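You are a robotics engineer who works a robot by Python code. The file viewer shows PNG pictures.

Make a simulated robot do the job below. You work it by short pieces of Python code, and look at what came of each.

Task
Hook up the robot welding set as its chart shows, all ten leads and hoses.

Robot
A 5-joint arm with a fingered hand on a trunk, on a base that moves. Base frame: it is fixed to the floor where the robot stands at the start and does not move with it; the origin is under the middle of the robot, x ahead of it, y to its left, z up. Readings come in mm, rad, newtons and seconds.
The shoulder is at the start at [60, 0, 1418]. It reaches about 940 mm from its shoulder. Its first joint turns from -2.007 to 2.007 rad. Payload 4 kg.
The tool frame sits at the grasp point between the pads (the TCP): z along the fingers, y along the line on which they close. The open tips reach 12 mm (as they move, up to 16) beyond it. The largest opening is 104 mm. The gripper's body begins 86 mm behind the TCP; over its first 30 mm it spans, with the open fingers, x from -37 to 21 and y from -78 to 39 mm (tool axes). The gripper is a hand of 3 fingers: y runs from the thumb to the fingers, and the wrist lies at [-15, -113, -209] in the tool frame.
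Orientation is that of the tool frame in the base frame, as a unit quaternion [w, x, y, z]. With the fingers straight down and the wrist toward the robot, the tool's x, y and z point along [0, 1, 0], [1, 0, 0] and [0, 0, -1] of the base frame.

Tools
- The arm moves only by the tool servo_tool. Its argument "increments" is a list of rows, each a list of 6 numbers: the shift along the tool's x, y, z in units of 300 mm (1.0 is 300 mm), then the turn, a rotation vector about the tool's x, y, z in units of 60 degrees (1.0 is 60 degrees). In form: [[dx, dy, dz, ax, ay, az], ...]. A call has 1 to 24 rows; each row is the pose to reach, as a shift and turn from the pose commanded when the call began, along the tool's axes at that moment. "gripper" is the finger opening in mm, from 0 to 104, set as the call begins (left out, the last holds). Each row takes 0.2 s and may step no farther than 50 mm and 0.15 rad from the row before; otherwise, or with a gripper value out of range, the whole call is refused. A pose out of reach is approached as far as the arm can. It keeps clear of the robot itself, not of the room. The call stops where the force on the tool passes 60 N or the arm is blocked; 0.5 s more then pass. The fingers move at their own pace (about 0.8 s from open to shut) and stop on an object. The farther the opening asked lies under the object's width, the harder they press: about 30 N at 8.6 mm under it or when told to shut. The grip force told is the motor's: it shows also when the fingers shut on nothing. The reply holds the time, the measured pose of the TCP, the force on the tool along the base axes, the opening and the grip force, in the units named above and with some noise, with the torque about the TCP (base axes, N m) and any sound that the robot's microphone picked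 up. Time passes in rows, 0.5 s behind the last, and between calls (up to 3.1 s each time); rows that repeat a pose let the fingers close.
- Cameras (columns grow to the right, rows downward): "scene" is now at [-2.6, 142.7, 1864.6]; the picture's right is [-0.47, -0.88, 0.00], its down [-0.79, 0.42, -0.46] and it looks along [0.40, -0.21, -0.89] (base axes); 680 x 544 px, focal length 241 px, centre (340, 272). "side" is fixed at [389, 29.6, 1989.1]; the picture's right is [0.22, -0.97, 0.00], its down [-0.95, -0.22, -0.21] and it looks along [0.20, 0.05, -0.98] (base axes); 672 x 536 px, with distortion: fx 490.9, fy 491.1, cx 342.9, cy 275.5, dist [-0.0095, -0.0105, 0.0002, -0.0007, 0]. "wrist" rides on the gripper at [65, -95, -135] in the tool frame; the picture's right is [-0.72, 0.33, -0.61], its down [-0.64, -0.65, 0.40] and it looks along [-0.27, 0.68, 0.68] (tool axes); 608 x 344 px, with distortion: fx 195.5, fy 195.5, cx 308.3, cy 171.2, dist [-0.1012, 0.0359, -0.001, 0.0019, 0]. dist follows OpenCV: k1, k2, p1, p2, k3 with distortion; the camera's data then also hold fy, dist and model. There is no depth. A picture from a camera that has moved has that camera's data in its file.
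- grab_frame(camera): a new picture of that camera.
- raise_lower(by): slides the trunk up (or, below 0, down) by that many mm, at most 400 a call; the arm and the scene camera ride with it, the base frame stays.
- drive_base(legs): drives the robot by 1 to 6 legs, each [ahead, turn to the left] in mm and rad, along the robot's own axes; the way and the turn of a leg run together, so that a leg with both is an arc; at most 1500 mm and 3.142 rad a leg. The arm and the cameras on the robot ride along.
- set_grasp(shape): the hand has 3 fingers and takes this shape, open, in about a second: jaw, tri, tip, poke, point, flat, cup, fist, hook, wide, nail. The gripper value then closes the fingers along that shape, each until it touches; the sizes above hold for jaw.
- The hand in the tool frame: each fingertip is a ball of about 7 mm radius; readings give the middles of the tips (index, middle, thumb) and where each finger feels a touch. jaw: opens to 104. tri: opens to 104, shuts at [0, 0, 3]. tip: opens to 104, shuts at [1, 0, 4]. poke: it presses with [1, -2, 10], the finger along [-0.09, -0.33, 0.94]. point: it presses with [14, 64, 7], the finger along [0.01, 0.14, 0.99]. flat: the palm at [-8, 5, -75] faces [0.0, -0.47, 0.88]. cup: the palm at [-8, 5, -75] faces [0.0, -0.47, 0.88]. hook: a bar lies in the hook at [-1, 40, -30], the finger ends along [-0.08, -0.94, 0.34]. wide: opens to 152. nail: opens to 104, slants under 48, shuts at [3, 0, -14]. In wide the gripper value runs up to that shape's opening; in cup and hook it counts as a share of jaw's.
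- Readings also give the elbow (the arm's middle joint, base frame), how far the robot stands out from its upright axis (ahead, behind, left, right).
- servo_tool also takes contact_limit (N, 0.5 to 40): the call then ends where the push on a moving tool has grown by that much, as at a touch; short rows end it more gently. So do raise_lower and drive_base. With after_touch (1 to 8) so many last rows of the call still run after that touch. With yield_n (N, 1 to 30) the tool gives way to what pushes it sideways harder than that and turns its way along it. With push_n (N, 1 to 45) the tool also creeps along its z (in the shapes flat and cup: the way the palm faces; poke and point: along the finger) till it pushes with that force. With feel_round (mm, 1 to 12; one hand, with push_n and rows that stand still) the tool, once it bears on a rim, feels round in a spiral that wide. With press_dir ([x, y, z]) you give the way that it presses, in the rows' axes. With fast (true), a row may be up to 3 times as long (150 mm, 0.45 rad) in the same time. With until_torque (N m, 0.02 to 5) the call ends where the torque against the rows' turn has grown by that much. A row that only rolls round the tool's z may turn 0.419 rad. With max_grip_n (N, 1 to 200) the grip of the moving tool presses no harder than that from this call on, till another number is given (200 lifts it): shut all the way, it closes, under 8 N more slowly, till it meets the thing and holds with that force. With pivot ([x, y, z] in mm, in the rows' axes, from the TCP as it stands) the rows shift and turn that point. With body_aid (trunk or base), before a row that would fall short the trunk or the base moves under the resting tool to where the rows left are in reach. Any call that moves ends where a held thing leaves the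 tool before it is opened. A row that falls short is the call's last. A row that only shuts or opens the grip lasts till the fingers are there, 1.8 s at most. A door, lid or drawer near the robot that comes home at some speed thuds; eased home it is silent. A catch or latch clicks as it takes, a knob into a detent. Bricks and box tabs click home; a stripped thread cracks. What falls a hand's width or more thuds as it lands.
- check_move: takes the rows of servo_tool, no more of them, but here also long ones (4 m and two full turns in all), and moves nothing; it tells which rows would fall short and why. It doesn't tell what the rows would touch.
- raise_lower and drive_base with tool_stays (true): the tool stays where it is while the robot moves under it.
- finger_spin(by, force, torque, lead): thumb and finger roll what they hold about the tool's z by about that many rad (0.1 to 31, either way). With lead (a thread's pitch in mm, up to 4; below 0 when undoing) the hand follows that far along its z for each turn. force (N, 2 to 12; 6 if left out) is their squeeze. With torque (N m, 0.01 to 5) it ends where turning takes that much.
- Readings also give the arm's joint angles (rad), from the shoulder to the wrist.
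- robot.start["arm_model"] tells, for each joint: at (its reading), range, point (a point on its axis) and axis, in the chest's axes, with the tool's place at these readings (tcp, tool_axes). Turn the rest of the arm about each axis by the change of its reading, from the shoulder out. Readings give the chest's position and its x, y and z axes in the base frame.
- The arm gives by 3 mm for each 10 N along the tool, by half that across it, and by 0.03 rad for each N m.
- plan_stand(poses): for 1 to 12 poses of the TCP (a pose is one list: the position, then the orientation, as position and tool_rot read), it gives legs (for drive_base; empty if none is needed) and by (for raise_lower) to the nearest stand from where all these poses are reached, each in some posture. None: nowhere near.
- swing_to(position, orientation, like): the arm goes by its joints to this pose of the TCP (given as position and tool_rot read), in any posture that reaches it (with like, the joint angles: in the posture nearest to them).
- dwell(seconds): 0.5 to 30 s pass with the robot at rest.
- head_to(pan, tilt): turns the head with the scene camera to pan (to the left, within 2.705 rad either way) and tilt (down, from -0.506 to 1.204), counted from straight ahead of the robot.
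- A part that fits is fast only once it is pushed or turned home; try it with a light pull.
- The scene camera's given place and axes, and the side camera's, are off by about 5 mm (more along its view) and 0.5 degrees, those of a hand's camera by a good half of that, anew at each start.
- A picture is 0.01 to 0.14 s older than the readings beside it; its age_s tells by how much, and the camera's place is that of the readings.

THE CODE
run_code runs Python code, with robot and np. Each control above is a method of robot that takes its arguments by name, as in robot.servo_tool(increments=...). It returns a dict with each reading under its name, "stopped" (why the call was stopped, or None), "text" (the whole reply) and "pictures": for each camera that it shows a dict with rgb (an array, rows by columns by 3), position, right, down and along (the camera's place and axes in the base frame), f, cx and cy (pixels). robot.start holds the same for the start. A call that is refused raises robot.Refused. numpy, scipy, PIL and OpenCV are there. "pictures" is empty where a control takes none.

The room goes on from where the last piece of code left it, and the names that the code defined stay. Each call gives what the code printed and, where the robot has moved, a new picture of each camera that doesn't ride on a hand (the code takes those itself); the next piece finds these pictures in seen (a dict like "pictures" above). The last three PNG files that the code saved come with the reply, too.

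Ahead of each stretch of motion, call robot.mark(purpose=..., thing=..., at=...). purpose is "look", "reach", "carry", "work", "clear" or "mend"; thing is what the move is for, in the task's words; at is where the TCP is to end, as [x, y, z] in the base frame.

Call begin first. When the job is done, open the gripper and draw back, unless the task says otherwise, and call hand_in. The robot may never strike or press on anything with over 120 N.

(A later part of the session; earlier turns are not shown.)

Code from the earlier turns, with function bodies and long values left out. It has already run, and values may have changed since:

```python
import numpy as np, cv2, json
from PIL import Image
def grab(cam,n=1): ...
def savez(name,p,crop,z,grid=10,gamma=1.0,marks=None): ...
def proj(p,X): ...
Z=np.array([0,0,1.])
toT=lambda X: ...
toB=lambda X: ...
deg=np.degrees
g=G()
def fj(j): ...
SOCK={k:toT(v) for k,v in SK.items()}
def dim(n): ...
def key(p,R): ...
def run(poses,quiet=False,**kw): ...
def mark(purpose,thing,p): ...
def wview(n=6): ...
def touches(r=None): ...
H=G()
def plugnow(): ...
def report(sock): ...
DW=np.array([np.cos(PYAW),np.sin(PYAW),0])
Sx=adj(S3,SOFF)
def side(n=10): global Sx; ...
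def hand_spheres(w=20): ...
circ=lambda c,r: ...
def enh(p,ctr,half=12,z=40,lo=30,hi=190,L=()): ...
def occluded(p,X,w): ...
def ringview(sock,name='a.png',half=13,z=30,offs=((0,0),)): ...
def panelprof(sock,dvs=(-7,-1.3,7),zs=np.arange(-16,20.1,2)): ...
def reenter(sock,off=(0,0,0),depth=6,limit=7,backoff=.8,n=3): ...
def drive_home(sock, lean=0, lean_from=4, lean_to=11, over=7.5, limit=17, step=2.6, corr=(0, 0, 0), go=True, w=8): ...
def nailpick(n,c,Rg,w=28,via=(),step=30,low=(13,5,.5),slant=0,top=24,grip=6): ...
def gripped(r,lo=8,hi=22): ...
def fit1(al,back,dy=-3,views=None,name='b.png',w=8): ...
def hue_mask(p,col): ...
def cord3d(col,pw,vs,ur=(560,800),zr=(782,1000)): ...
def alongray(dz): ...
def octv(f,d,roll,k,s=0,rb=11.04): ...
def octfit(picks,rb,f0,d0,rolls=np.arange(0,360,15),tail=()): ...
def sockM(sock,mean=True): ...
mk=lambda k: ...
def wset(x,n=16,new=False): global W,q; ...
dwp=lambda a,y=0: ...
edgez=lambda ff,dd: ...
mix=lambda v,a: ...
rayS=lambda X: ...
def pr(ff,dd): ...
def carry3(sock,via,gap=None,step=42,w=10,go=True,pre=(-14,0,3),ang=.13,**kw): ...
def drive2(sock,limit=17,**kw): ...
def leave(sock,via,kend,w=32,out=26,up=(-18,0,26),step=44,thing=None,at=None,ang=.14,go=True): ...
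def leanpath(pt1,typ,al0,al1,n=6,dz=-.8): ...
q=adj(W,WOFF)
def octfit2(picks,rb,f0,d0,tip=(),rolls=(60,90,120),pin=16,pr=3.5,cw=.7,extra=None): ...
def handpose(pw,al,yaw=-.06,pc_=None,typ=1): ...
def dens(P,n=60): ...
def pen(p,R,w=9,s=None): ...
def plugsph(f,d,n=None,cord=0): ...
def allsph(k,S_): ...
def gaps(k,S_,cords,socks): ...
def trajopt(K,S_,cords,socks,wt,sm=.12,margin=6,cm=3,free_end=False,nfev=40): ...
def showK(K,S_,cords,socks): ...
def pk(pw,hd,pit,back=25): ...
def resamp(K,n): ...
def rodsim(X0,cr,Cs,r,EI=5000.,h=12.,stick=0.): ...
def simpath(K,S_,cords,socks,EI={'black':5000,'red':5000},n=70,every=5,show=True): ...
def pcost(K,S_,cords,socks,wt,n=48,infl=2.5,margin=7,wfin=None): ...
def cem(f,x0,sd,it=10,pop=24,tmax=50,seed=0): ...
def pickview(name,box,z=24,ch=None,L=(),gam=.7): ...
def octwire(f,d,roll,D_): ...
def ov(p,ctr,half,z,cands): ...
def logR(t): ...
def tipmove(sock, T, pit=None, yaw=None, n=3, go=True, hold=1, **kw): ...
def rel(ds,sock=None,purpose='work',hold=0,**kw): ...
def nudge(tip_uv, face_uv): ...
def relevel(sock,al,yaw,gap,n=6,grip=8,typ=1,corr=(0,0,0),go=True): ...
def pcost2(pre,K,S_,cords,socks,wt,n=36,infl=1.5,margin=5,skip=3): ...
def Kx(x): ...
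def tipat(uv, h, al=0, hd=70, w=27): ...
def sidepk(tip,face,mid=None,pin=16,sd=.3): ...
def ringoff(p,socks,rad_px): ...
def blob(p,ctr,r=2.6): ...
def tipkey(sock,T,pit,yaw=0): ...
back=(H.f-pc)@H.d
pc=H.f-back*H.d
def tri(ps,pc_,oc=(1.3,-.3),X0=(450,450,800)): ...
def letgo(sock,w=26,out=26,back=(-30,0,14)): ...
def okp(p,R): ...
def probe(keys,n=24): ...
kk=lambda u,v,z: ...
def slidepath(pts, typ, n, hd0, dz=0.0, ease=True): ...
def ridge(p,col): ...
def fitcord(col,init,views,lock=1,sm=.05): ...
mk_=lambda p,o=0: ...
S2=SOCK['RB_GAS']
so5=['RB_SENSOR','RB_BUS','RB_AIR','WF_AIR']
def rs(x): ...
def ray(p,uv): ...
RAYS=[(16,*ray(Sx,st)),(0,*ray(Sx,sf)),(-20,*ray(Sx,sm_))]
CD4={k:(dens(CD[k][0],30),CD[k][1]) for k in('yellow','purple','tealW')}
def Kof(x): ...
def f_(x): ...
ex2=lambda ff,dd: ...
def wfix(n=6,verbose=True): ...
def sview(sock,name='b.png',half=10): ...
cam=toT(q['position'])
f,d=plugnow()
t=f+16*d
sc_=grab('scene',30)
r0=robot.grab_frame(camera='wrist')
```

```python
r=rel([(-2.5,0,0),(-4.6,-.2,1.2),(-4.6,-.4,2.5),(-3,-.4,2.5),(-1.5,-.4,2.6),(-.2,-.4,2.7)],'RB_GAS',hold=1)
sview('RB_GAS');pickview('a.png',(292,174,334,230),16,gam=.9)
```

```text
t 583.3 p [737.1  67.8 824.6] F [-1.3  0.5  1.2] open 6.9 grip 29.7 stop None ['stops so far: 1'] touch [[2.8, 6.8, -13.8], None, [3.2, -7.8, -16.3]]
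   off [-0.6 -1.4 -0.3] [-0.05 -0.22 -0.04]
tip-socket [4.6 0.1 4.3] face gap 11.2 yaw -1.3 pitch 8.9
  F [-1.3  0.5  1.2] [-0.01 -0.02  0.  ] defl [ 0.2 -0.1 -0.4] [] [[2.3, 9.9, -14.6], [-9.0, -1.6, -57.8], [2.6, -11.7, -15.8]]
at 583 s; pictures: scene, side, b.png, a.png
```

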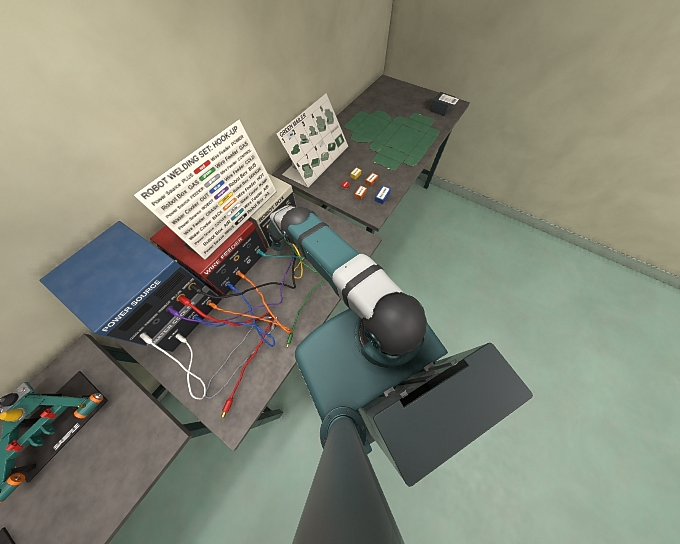

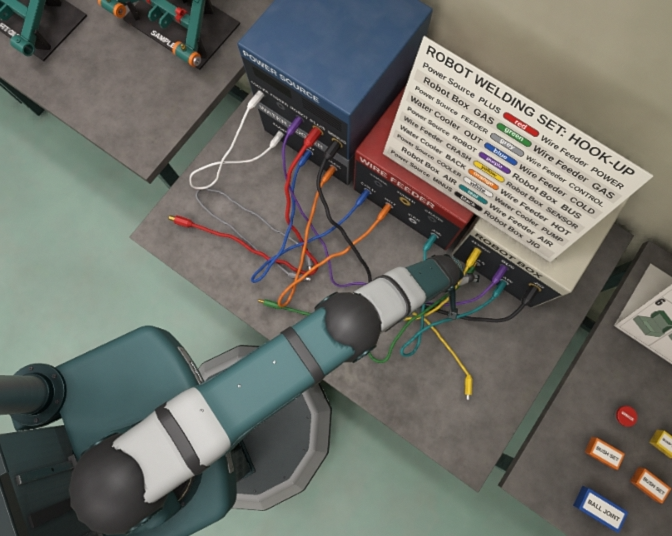

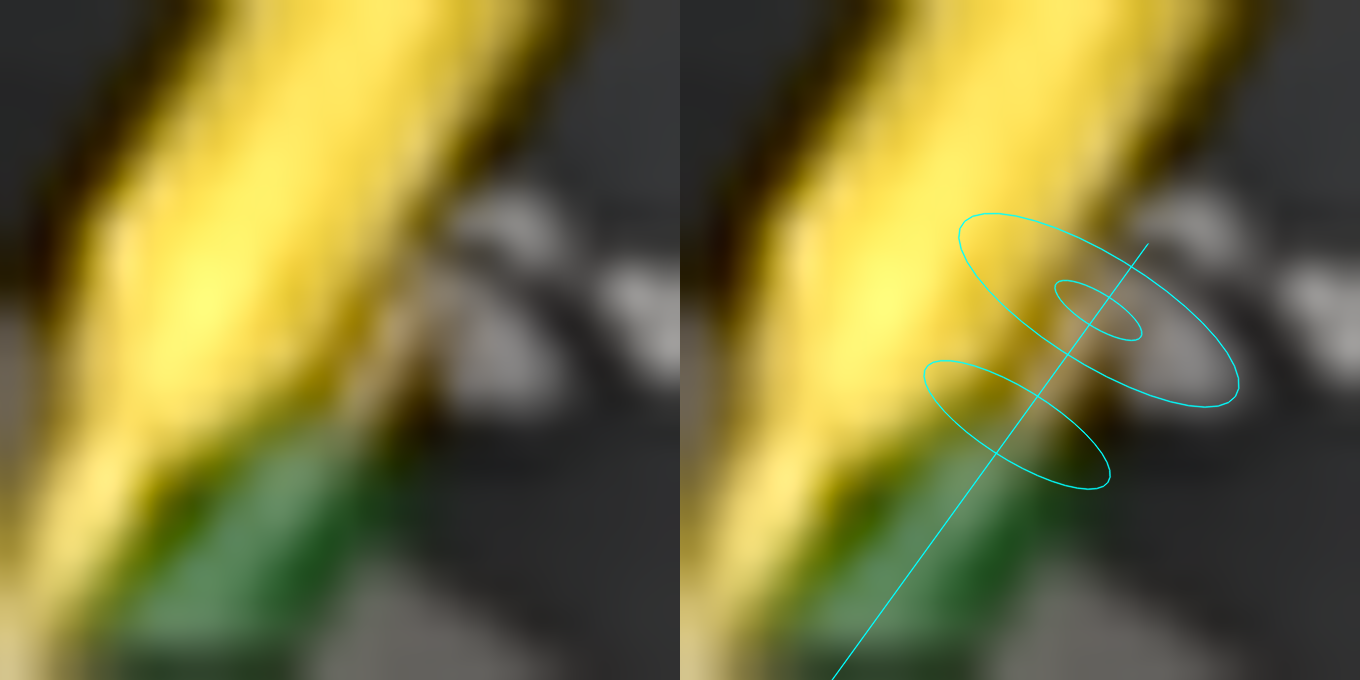

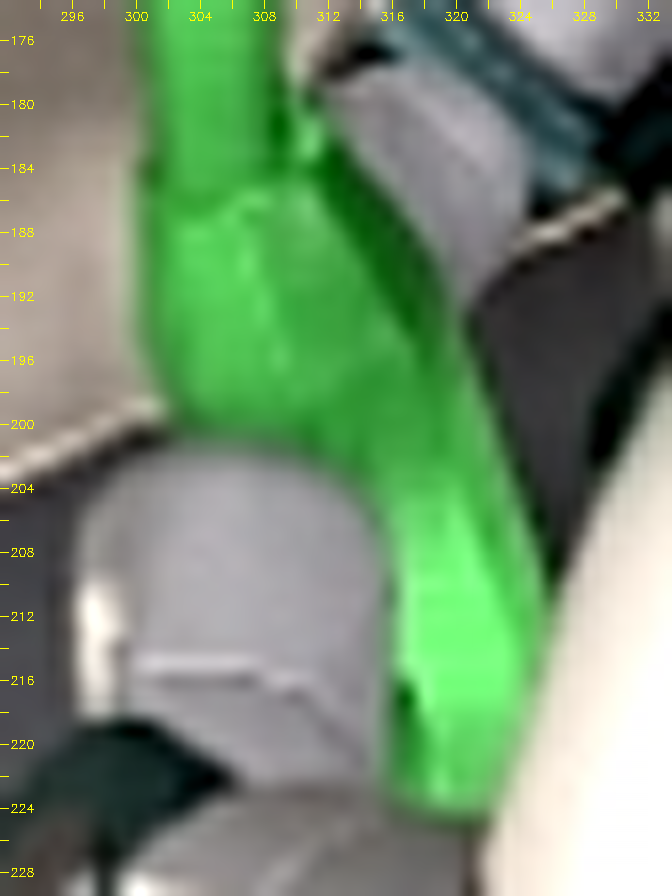

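```python
def anchor(sock,depth,nlog=3):
    global pc,back
    pc=np.mean([np.mean([touches(l)[i] for l in g.log[-nlog:]],0) for i in(0,2)],0);pw=g.p+g.R@pc;t=SOCK[sock]+DW*depth;d=(t-pw)/np.linalg.norm(t-pw);back=np.linalg.norm(t-pw)-dim(H.n)['pin'];H.d=g.R.T@d;H.f=pc+back*H.d
    print('pc',pc.round(1),'back %.1f'%back,H.d.round(2),'alpha %.0f'%deg(np.arcsin(H.d[2])));report(sock)
anchor('RB_GAS',3.8)
for al in(38,42,45):
    o=gaps(key(*handpose(S2-DW*back,al,-.12,typ=-1)),hand_spheres(9),CD4,so5);print(al,{k:(int(v.min()),int(np.unravel_index(v.argmin(),v.shape)[0])) for k,v in o.items() if v.min()<20})
r=relevel('RB_GAS',42,-.12,8.5,typ=-1,n=4)
sview('RB_GAS');pickview('a.png',(292,174,334,230),16,gam=.9)
```

```text
pc [  2.9   0.1 -14.8] back 27.7 [-0.86 -0.05  0.5 ] alpha 30
tip-socket [3.8 0.  0. ] face gap 12.2 yaw 0.3 pitch 3.8
38 {'yellow': (-13, 27), 'purple': (19, 24), 'RB_SENSOR': (0, 23), 'panel': (15, 18)}
42 {'yellow': (-13, 27), 'purple': (14, 25), 'RB_SENSOR': (2, 22), 'panel': (15, 18)}
45 {'yellow': (-13, 27), 'purple': (10, 25), 'RB_SENSOR': (4, 22), 'panel': (16, 18)}
pinch shift [3.6 0.2 2.9] turn [ -1.7 -13.1]
t 584.5 p [741.3  69.7 828. ] F [-4.7 -0.4 -0.4] open 6.4 grip 8.2 stop None ['stops so far: 1'] touch [[2.5, 7.3, -12.2], None, [3.0, -7.0, -13.5]]
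   off [-1.6 -1.2 -0.6] [-0.01  0.   -0.03]
tip-socket [5.7 0.1 0.1] face gap 10.3 yaw 0.7 pitch 0.8
  F [-4.7 -0.4 -0.4] [ 0.02 -0.02 -0.02] defl [-1.6 -0.6 -1. ] pinch-axis [-38.   -0.5  -0.6] [] [[3.9, 10.2, -13.4], [-9.0, -1.6, -57.8], [4.6, -12.9, -15.7]]
at 585 s; pictures: scene, side, b.png, a.png
```

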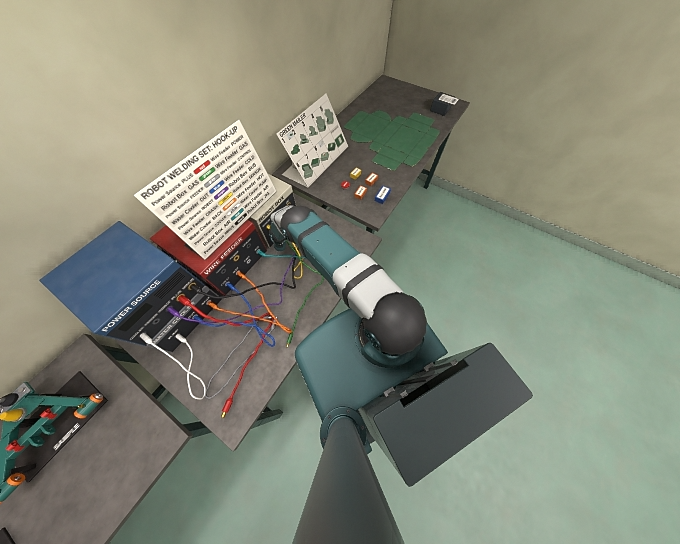

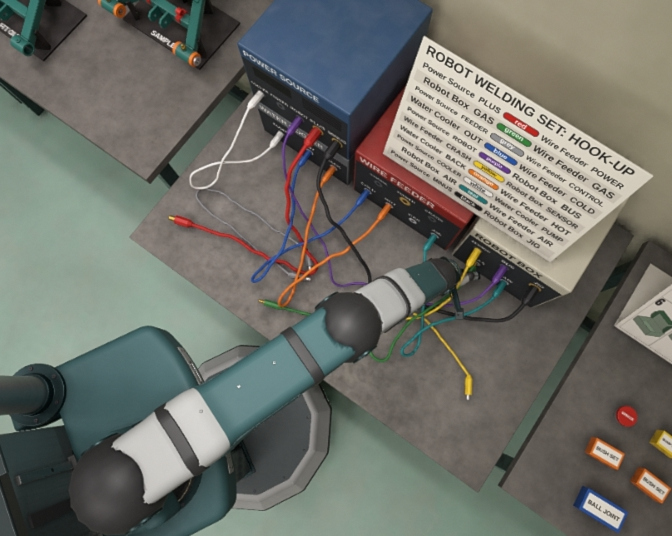

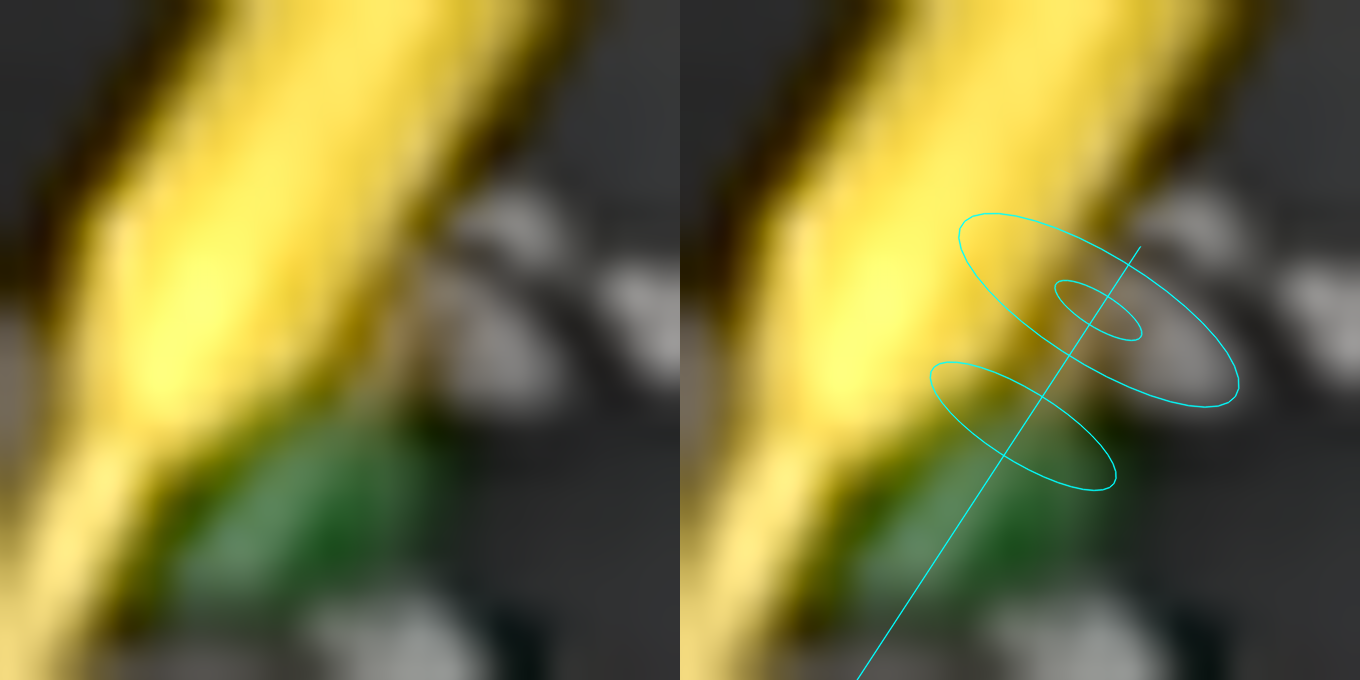

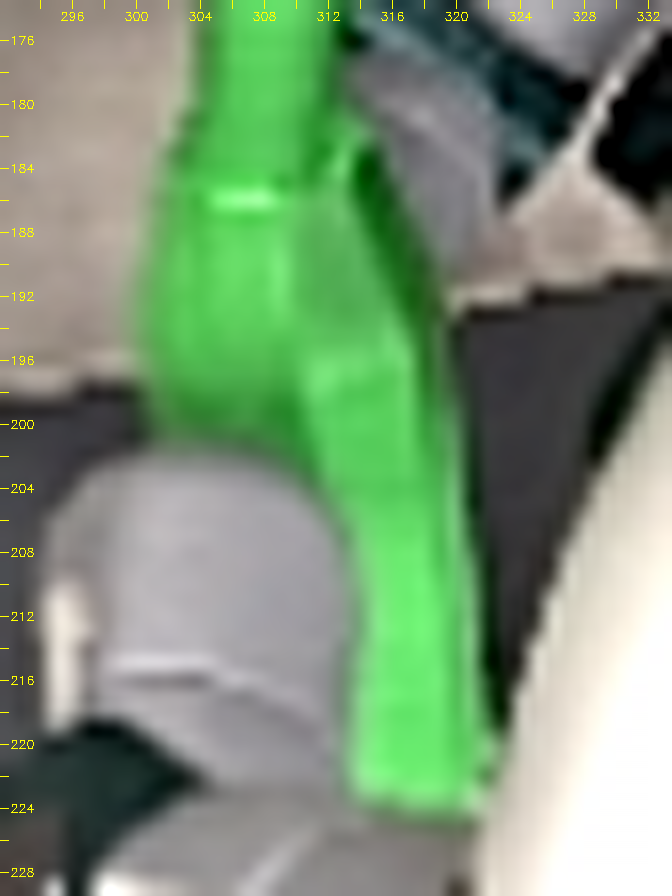

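```python
r=rel([(0,.3,.3),(1,.5,.5),(3.5,.6,.6),(6,.6,.8),(8.5,.6,1.1),(11,.7,1.6),(13.5,.7,2.2),(15.5,.7,2.8),(17.5,.7,3.3)],'RB_GAS',gripper=0,max_grip_n=200,contact_limit=18)
sview('RB_GAS');savez('a.png',q,(170,90,430,344),3,grid=10,gamma=.8)
```

```text
t 586.4 p [742.1  69.1 825.4] F [-5.6 -5.9 -1.6] open 0.1 grip 29.9 stop stopped in row 7: the force on the tool changed by as much as was asked; the commanded pose now lies on the row's line, as far along as the tool got ['stops so far: 1'] touch [None, [-3.6, 5.7, -33.1], [2.4, -1.4, -13.4]]
tip-socket [ 7.8 -0.7 -3.1] face gap 8.2 yaw 0.8 pitch 0.4
  F [-5.6 -5.9 -1.6] [ 0.07 -0.02 -0.05] defl [-0.3 -2.1 -3.2] [] [[3.8, 3.1, -14.0], [-8.6, -2.1, -60.4], [4.3, -7.9, -16.0]]
at 586 s; pictures: scene, side, b.png, a.png
```

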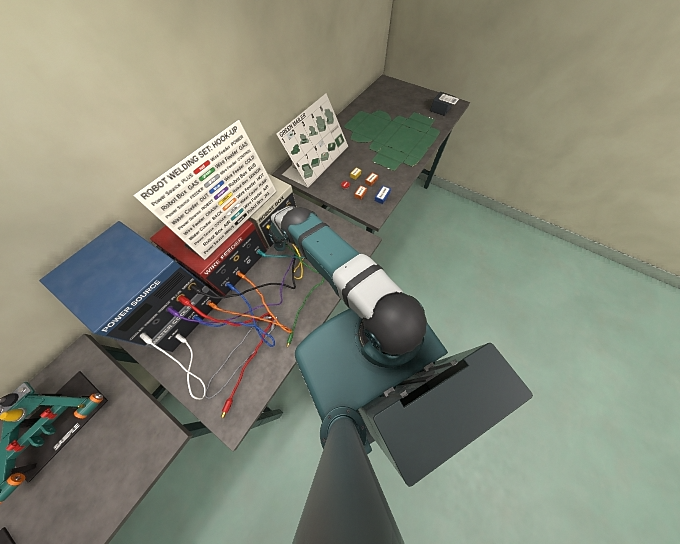

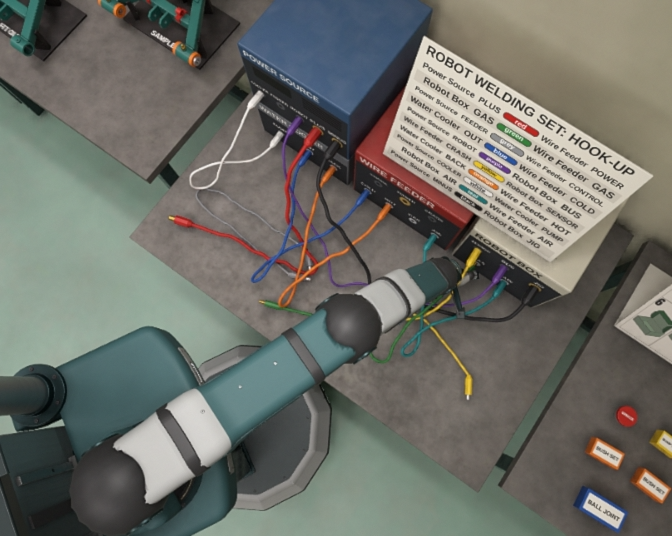

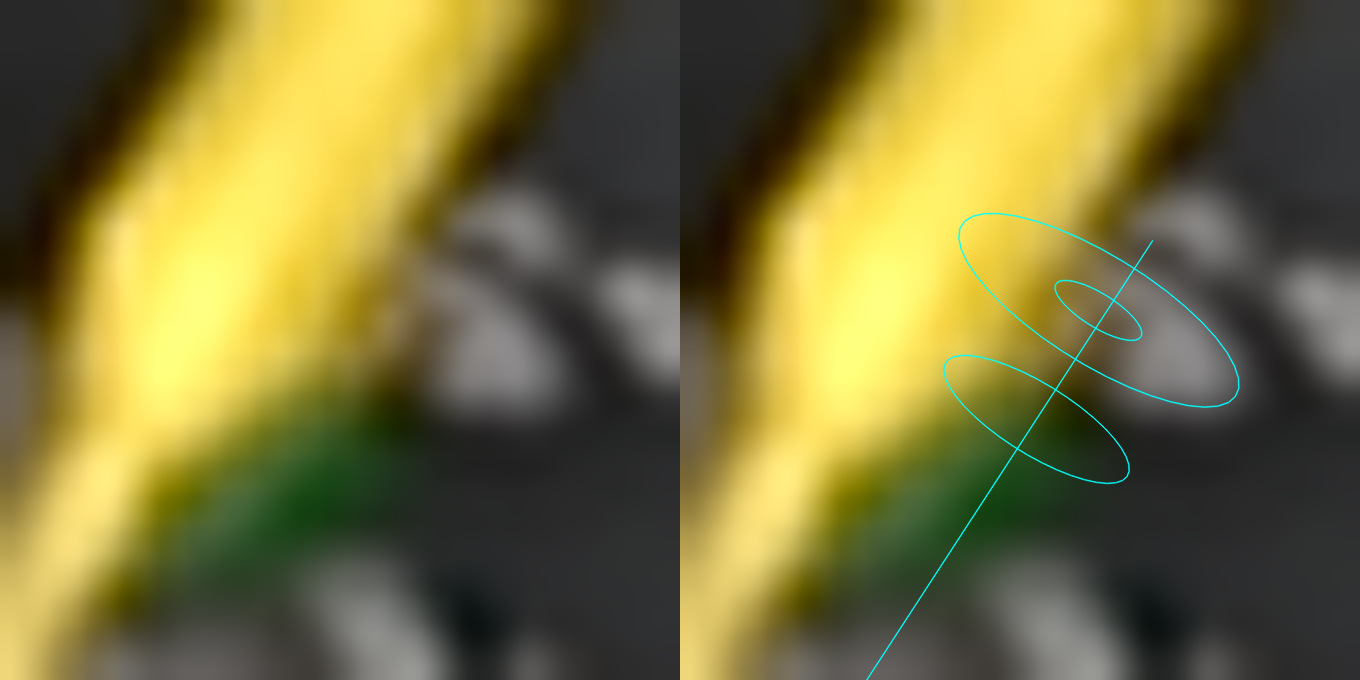

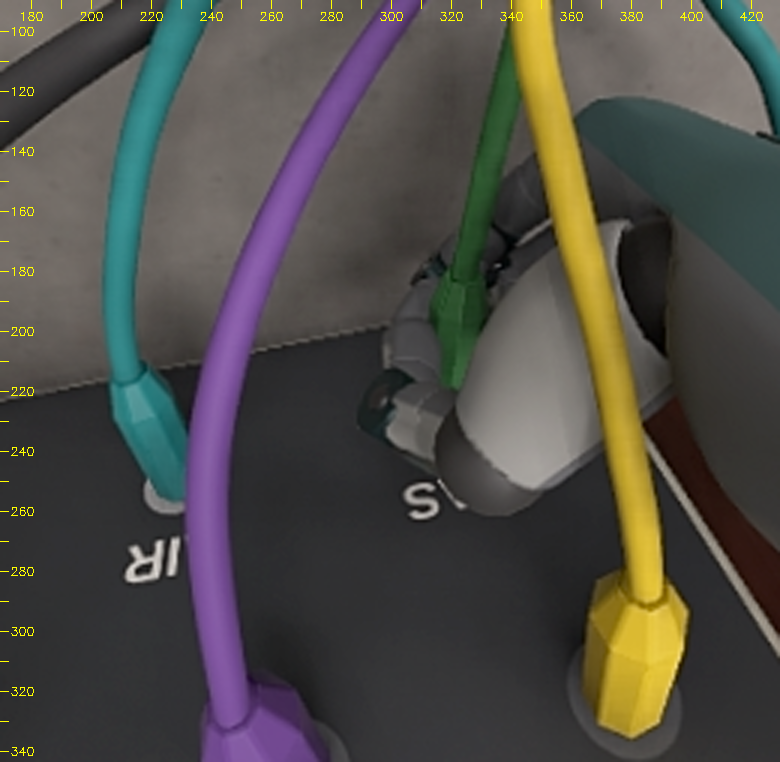

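```python
wfix(16);pickview('a.png',(294,168,342,228),16,gam=.8,L=[np.array([S2-56*DW,S2])]);print(g.p,g.cp,g.R@(np.array([3,0,-14.5]))+g.p-S2,g.p+g.R@touches()[1]-S2,g.R.round(2))
```

```text
camfix2 pts 46 [0.42 0.58 1.36] sd [0.19 0.23 0.19] rms px 0.12 bias -0.08
[743.35   69.596 824.668] [743.66   71.731 827.894] [-35.85   -1.607  -3.482] [-44.006  16.365   2.217] [[-0.74 -0.13  0.66]
 [-0.62  0.52 -0.59]
 [-0.27 -0.84 -0.47]]
at 586 s; pictures: a.png
```

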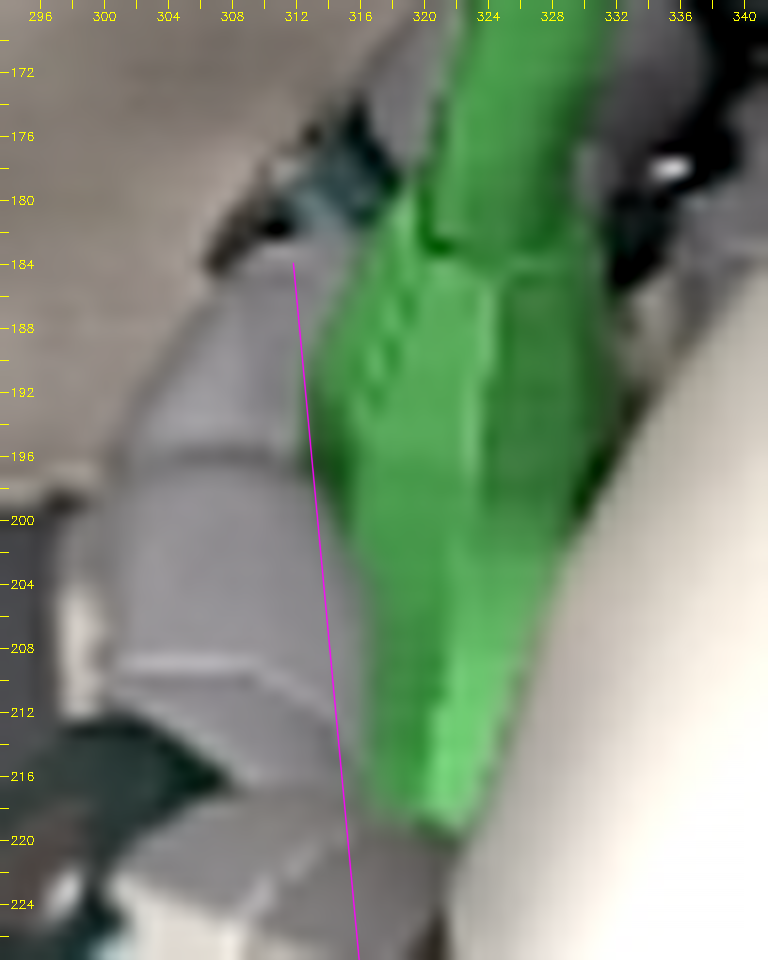

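```python
pc=np.array([3,0,-14.5]);pcmd=g.cp+g.cR@pc-S2;dl=np.array([-37,4.2,1.2])-pcmd;print(pcmd.round(1),dl.round(1))
kc=key(g.cp,g.cR);kk_=lambda a:mk(kc+np.r_[dl*a,0,0])
mark('mend','green lead',kk_(1)[0]);r=run([kk_(.15),kk_(.7),kk_(1)],gripper=15)
qo=wview(2)
r=run([kk_(1)]*3,gripper=0,max_grip_n=8);print(r['fingertips'])
wfix(12);savez('c.png',qo,(285,165,350,235),12,gamma=.7);pickview('a.png',(290,168,342,228),16,gam=.8,L=[np.array([S2-56*DW,S2])]);sview('RB_GAS')
```

```text
[-35.6   0.5  -0.4] [-1.4  3.7  1.6]
t 588.7 p [742.2  74.3 828.1] F [1.1 0.5 0.2] open 19.3 grip 0.1 stop None ['stops so far: 1'] touch [None, None, None]
   off [-0.  -1.1 -1.3] [ 0.05 -0.04 -0.15]
t 590.4 p [742.1  73.8 828.1] F [-0.3  0.4  0.7] open 7.3 grip 3.1 stop None ['mean force: [0.38, 0.07, 0.02]', 'stops so far: 1'] touch [[2.4, 5.7, -15.5], None, [0.1, -6.1, -16.5]]
   off [-0.2 -1.7 -1.4] [ 0.06 -0.03 -0.2 ]
[[2.9, 10.2, -14.6], [-7.6, -3.0, -55.8], [2.5, -12.7, -16.1]]
camfix2 pts 60 [0.81 0.72 0.44] sd [0.18 0.24 0.18] rms px 0.25 bias -0.09
at 590 s; pictures: scene, side, c.png, a.png, b.png
```

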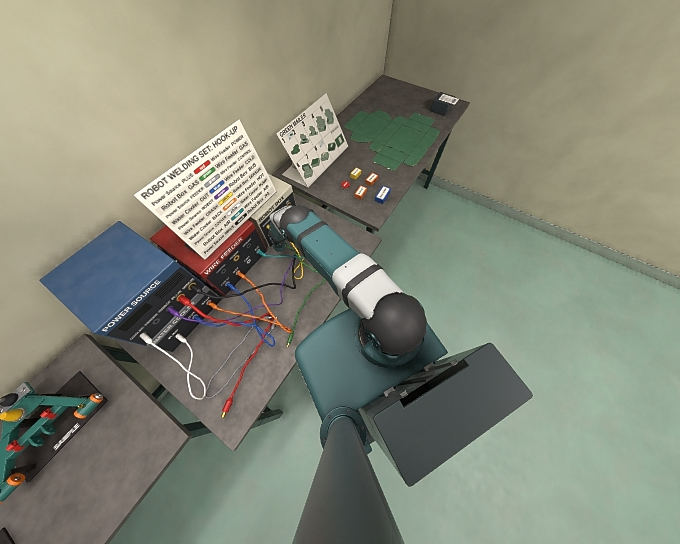

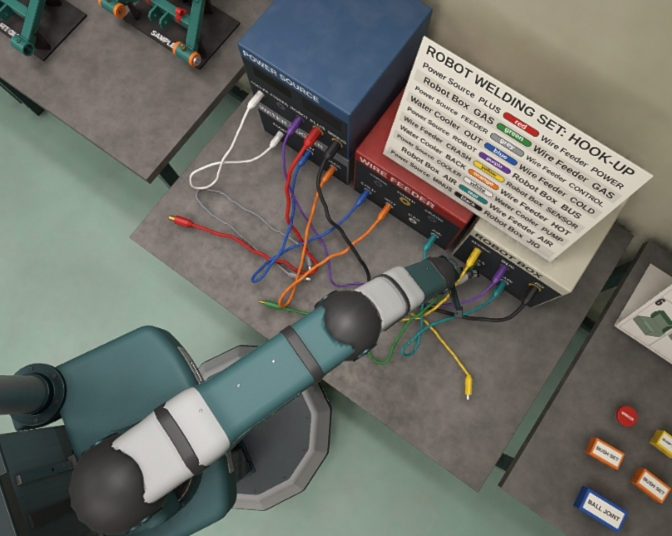

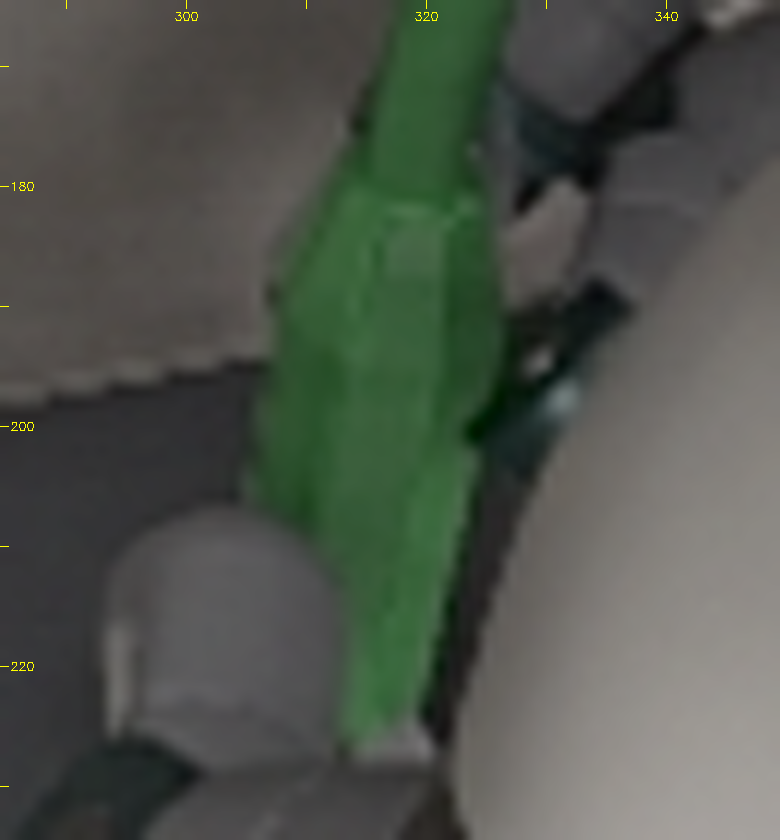

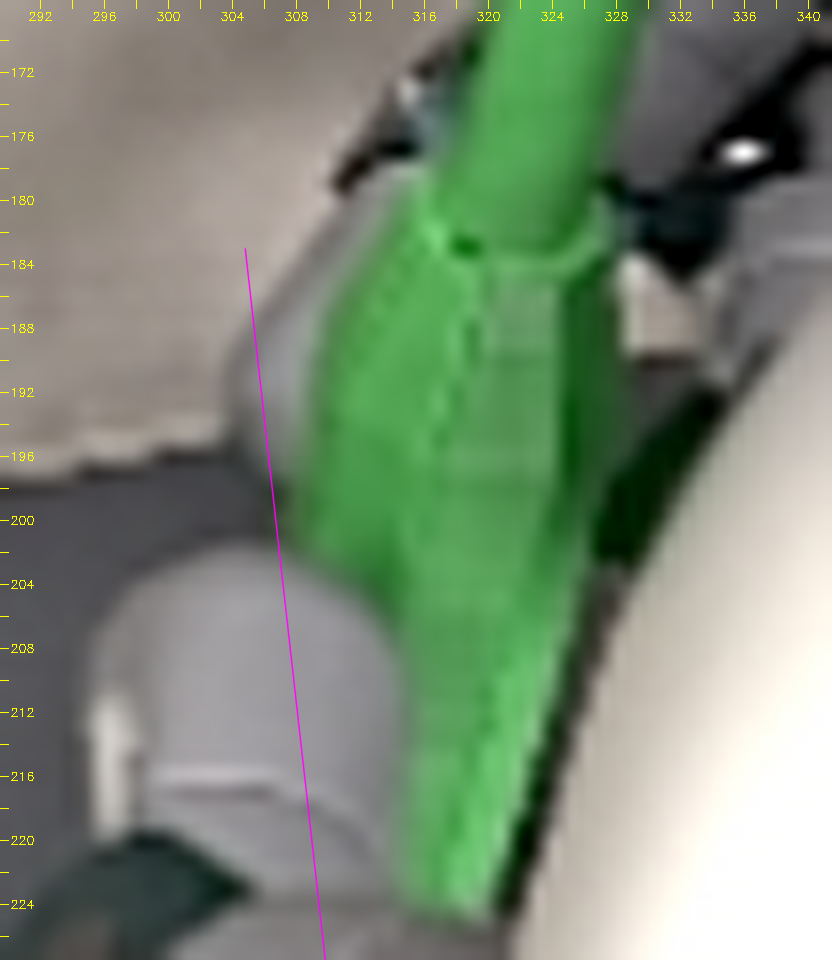

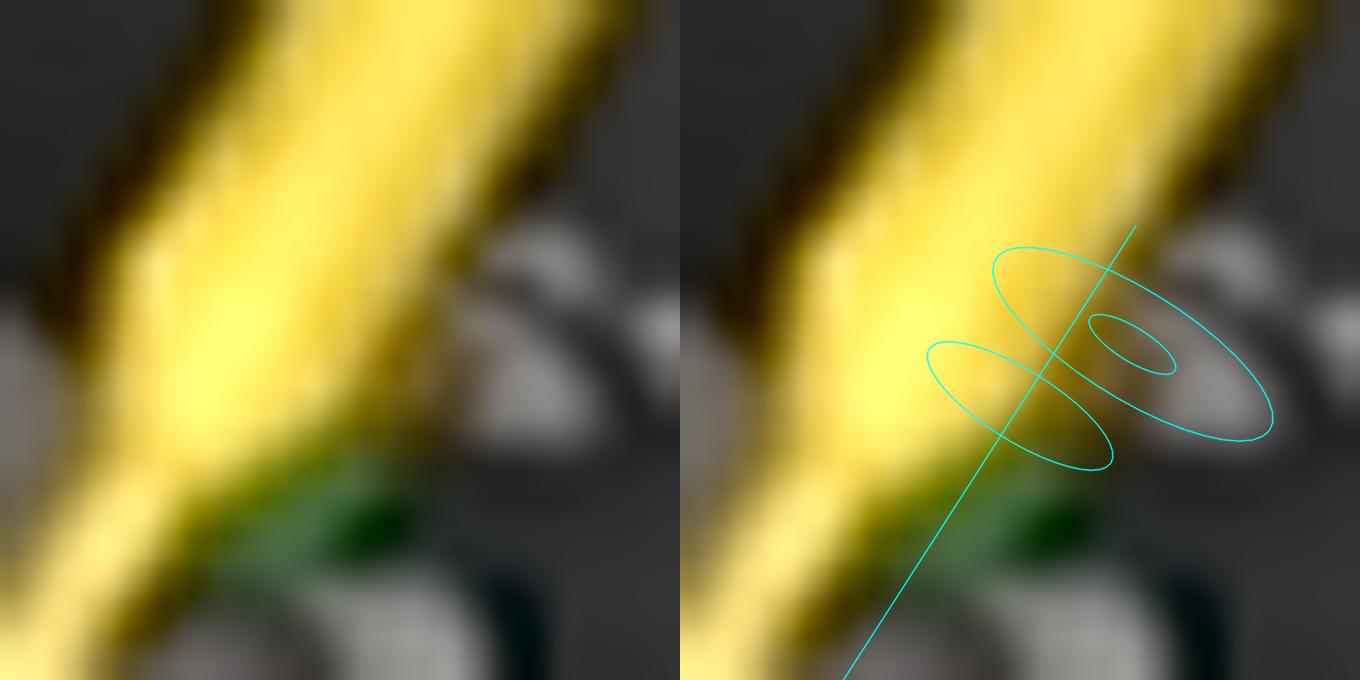

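```python
dl=np.array([.3,3.7,1.7]);kc=key(g.cp,g.cR)
mark('mend','green lead',kk_(1)[0]);r=run([kk_(0),kk_(.6),kk_(1)],gripper=14)
qo=wview(2)
r=run([kk_(1)]*3,gripper=0,max_grip_n=8);print(r['fingertips'])
wfix(12);savez('c.png',qo,(285,165,350,235),12,gamma=.7);pickview('a.png',(290,168,342,228),16,gam=.8,L=[np.array([S2-56*DW,S2])]);print(g.p+g.R@pc-S2)
```

```text
t 591.8 p [743.6  76.8 830.4] F [ 0.8 -0.6 -0.6] open 14.8 grip 0.0 stop None ['stops so far: 1'] touch [None, None, None]
   off [ 1.  -2.3 -0.8] [-0.04 -0.06 -0.07]
t 593.3 p [743.5  76.9 830.2] F [-0.5  0.3  0.6] open 9.6 grip 7.0 stop None ['mean force: [0.25, 0.01, -0.07]', 'stops so far: 1'] touch [[0.6, 6.4, -15.8], None, [1.2, -5.0, -15.7]]
   off [ 1.  -2.3 -1. ] [-0.02 -0.03 -0.07]
[[3.3, 10.7, -13.9], [-7.5, -2.8, -55.8], [2.3, -11.6, -15.9]]
camfix2 pts 75 [ 1.37 -1.07 -0.03] sd [0.19 0.22 0.17] rms px 0.18 bias -0.12
[-36.698   7.032   1.62 ]
at 593 s; pictures: scene, side, c.png, a.png
```

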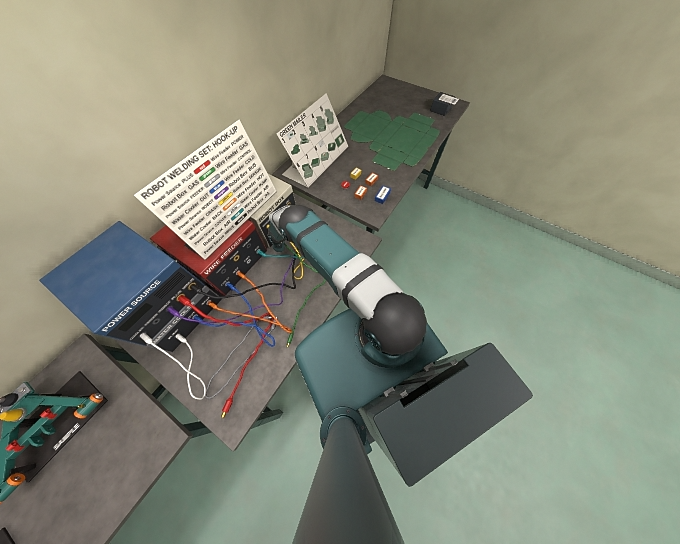

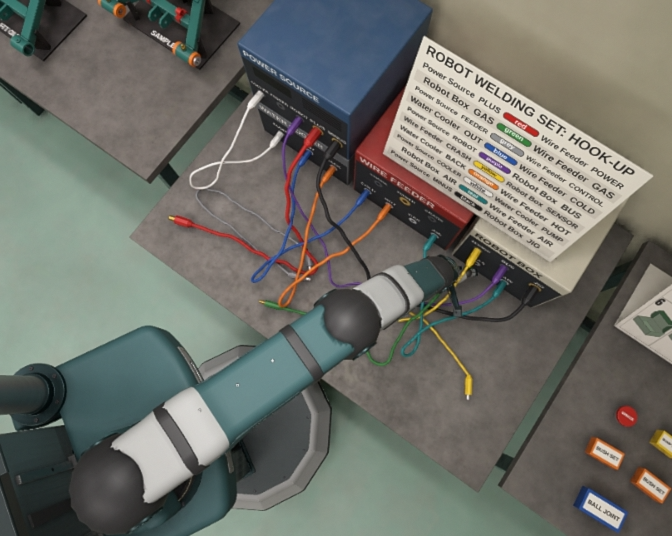

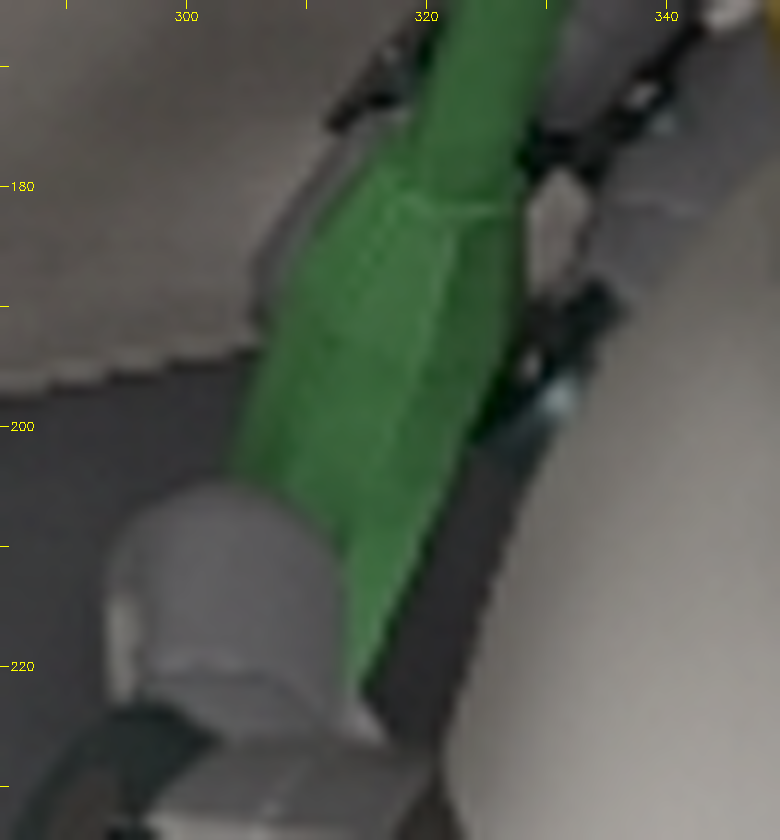

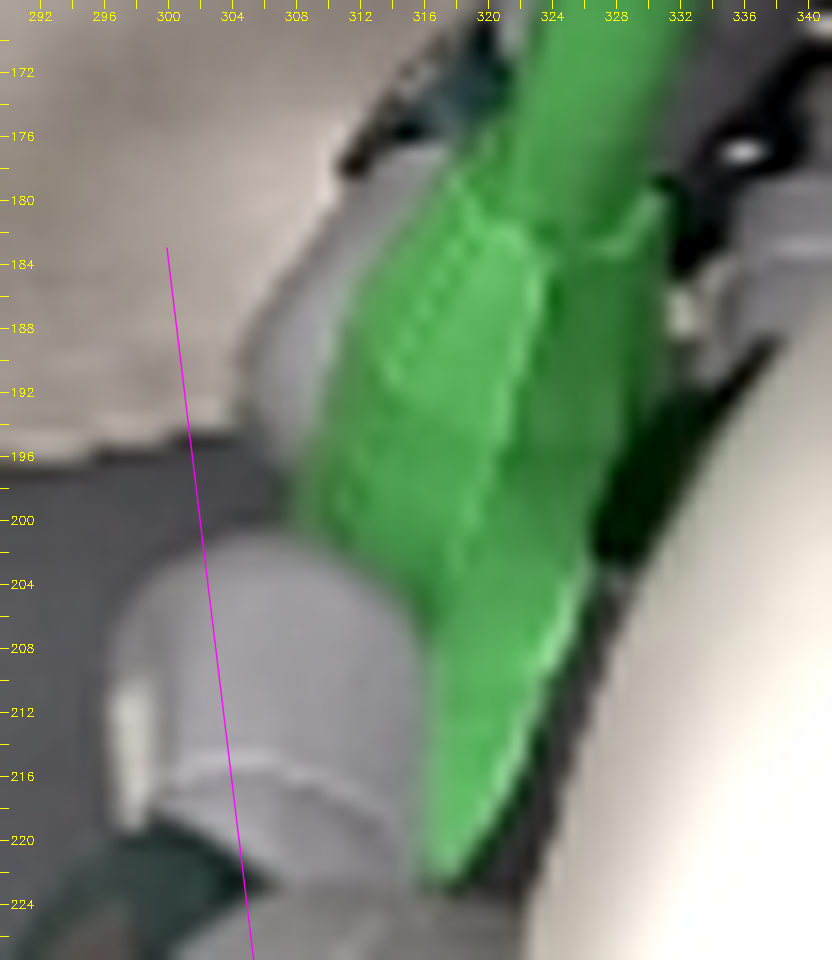

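```python
import inspect
print(dim('green2'))
```

```text
{'r': 7.0, 'pin': 16, 'pr': 3.5, 'ring': 11.3, 'L': 36, 'CL': 10, 'cr': 3.2, 'rb': 7.5, 'CE': 8.5, 'ce': 4.0}
at 593 s; pictures: none, as the robot has not moved
```

```python
wfix(verbose=True)
S2=SOCK['RB_GAS'];print(S2,DW,g.p,g.p+g.R@pc-S2,pc)
c=proj(q,toB(S2)).ravel();print(c)
pickview('a.png',(285,140,345,200),z=14)
side(24)
c=proj(Sx,toB(S2-DW*20)).ravel()
Image.fromarray(enh(Sx,c,30,14,lo=15,hi=200)).save('b.png')
Image.fromarray(cv2.resize(q['rgb'],None,fx=2,fy=2,interpolation=cv2.INTER_CUBIC)).save('c.png')
```

```text
camfix2 pts 75 [ 1.36 -1.07 -0.03] sd [0.19 0.22 0.17] rms px 0.18 bias -0.12
[767.401  77.856 834.13 ] [1.    0.002 0.   ] [742.643  78.354 829.899] [-36.69    7.03    1.619] [  3.    0.  -14.5]
[305.533 229.161]
at 593 s; pictures: a.png, b.png, c.png
```

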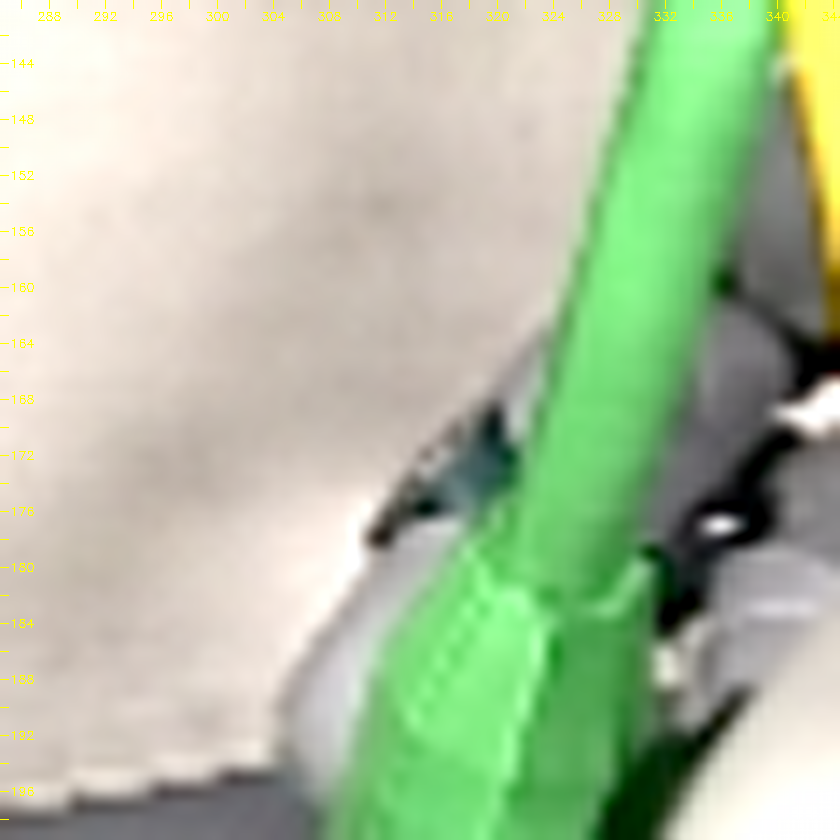

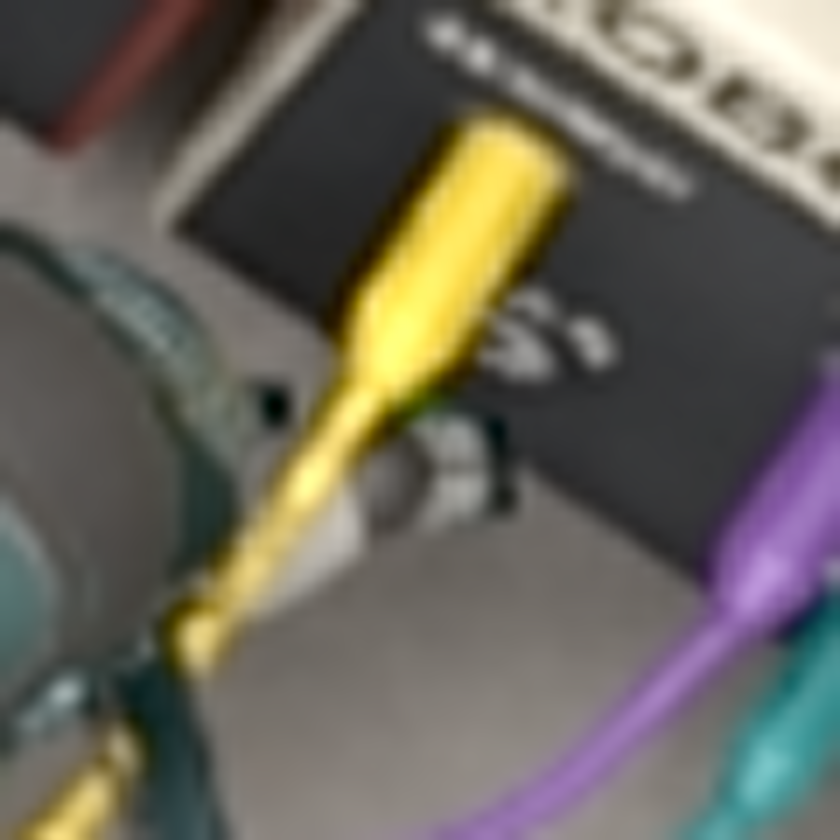

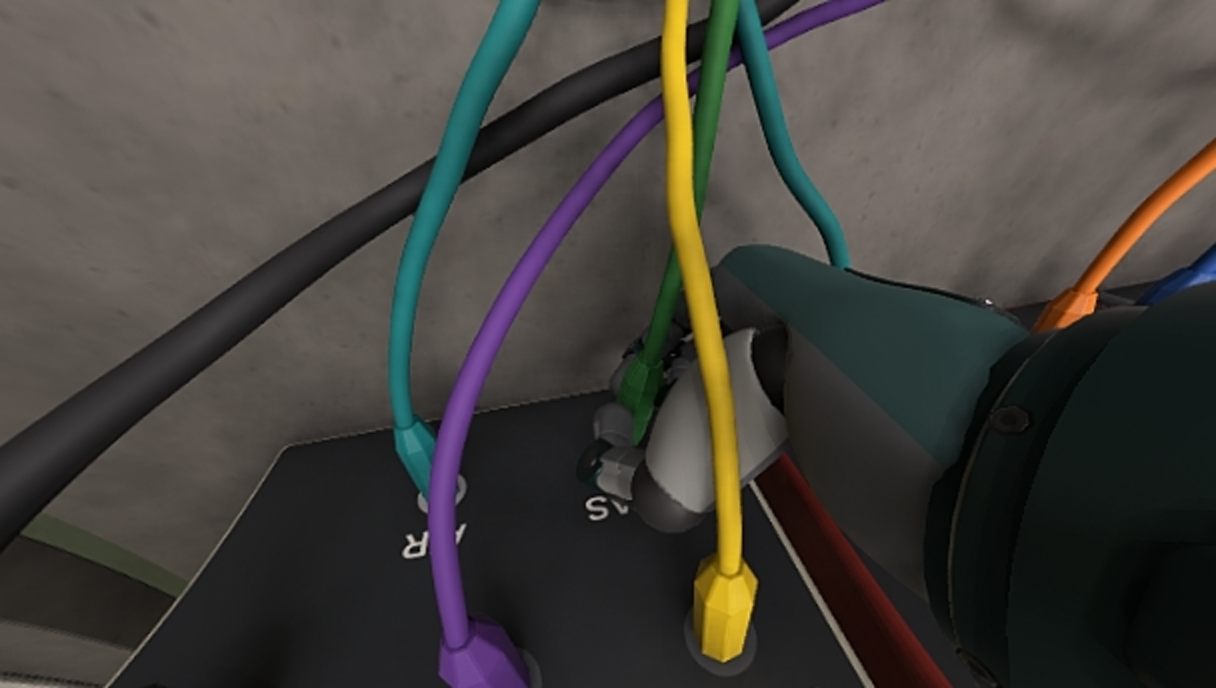

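```python
D_=dim('green2')
def plugL(f,d,n='green2'):
    D_=dim(n);e1=np.cross(d,Z);e1/=np.linalg.norm(e1);e2=np.cross(e1,d);t=np.linspace(0,2*np.pi,25)[:,None]
    c=lambda p,r:p+r*(np.cos(t)*e1+np.sin(t)*e2)
    return [c(f,D_['rb']),c(f-D_['L']*d,D_['rb']),c(f-(D_['L']+D_['CE'])*d,D_['ce']),np.array([f-(D_['L']+D_['CE'])*d,f+D_['pin']*d])]
pickview('a.png',(280,165,345,245),z=12,L=plugL(S2-DW*12,DW)+[circ(S2,11.3)])
pickview('b.png',(280,165,345,245),z=12)
```

```text
at 593 s; pictures: a.png, b.png
```

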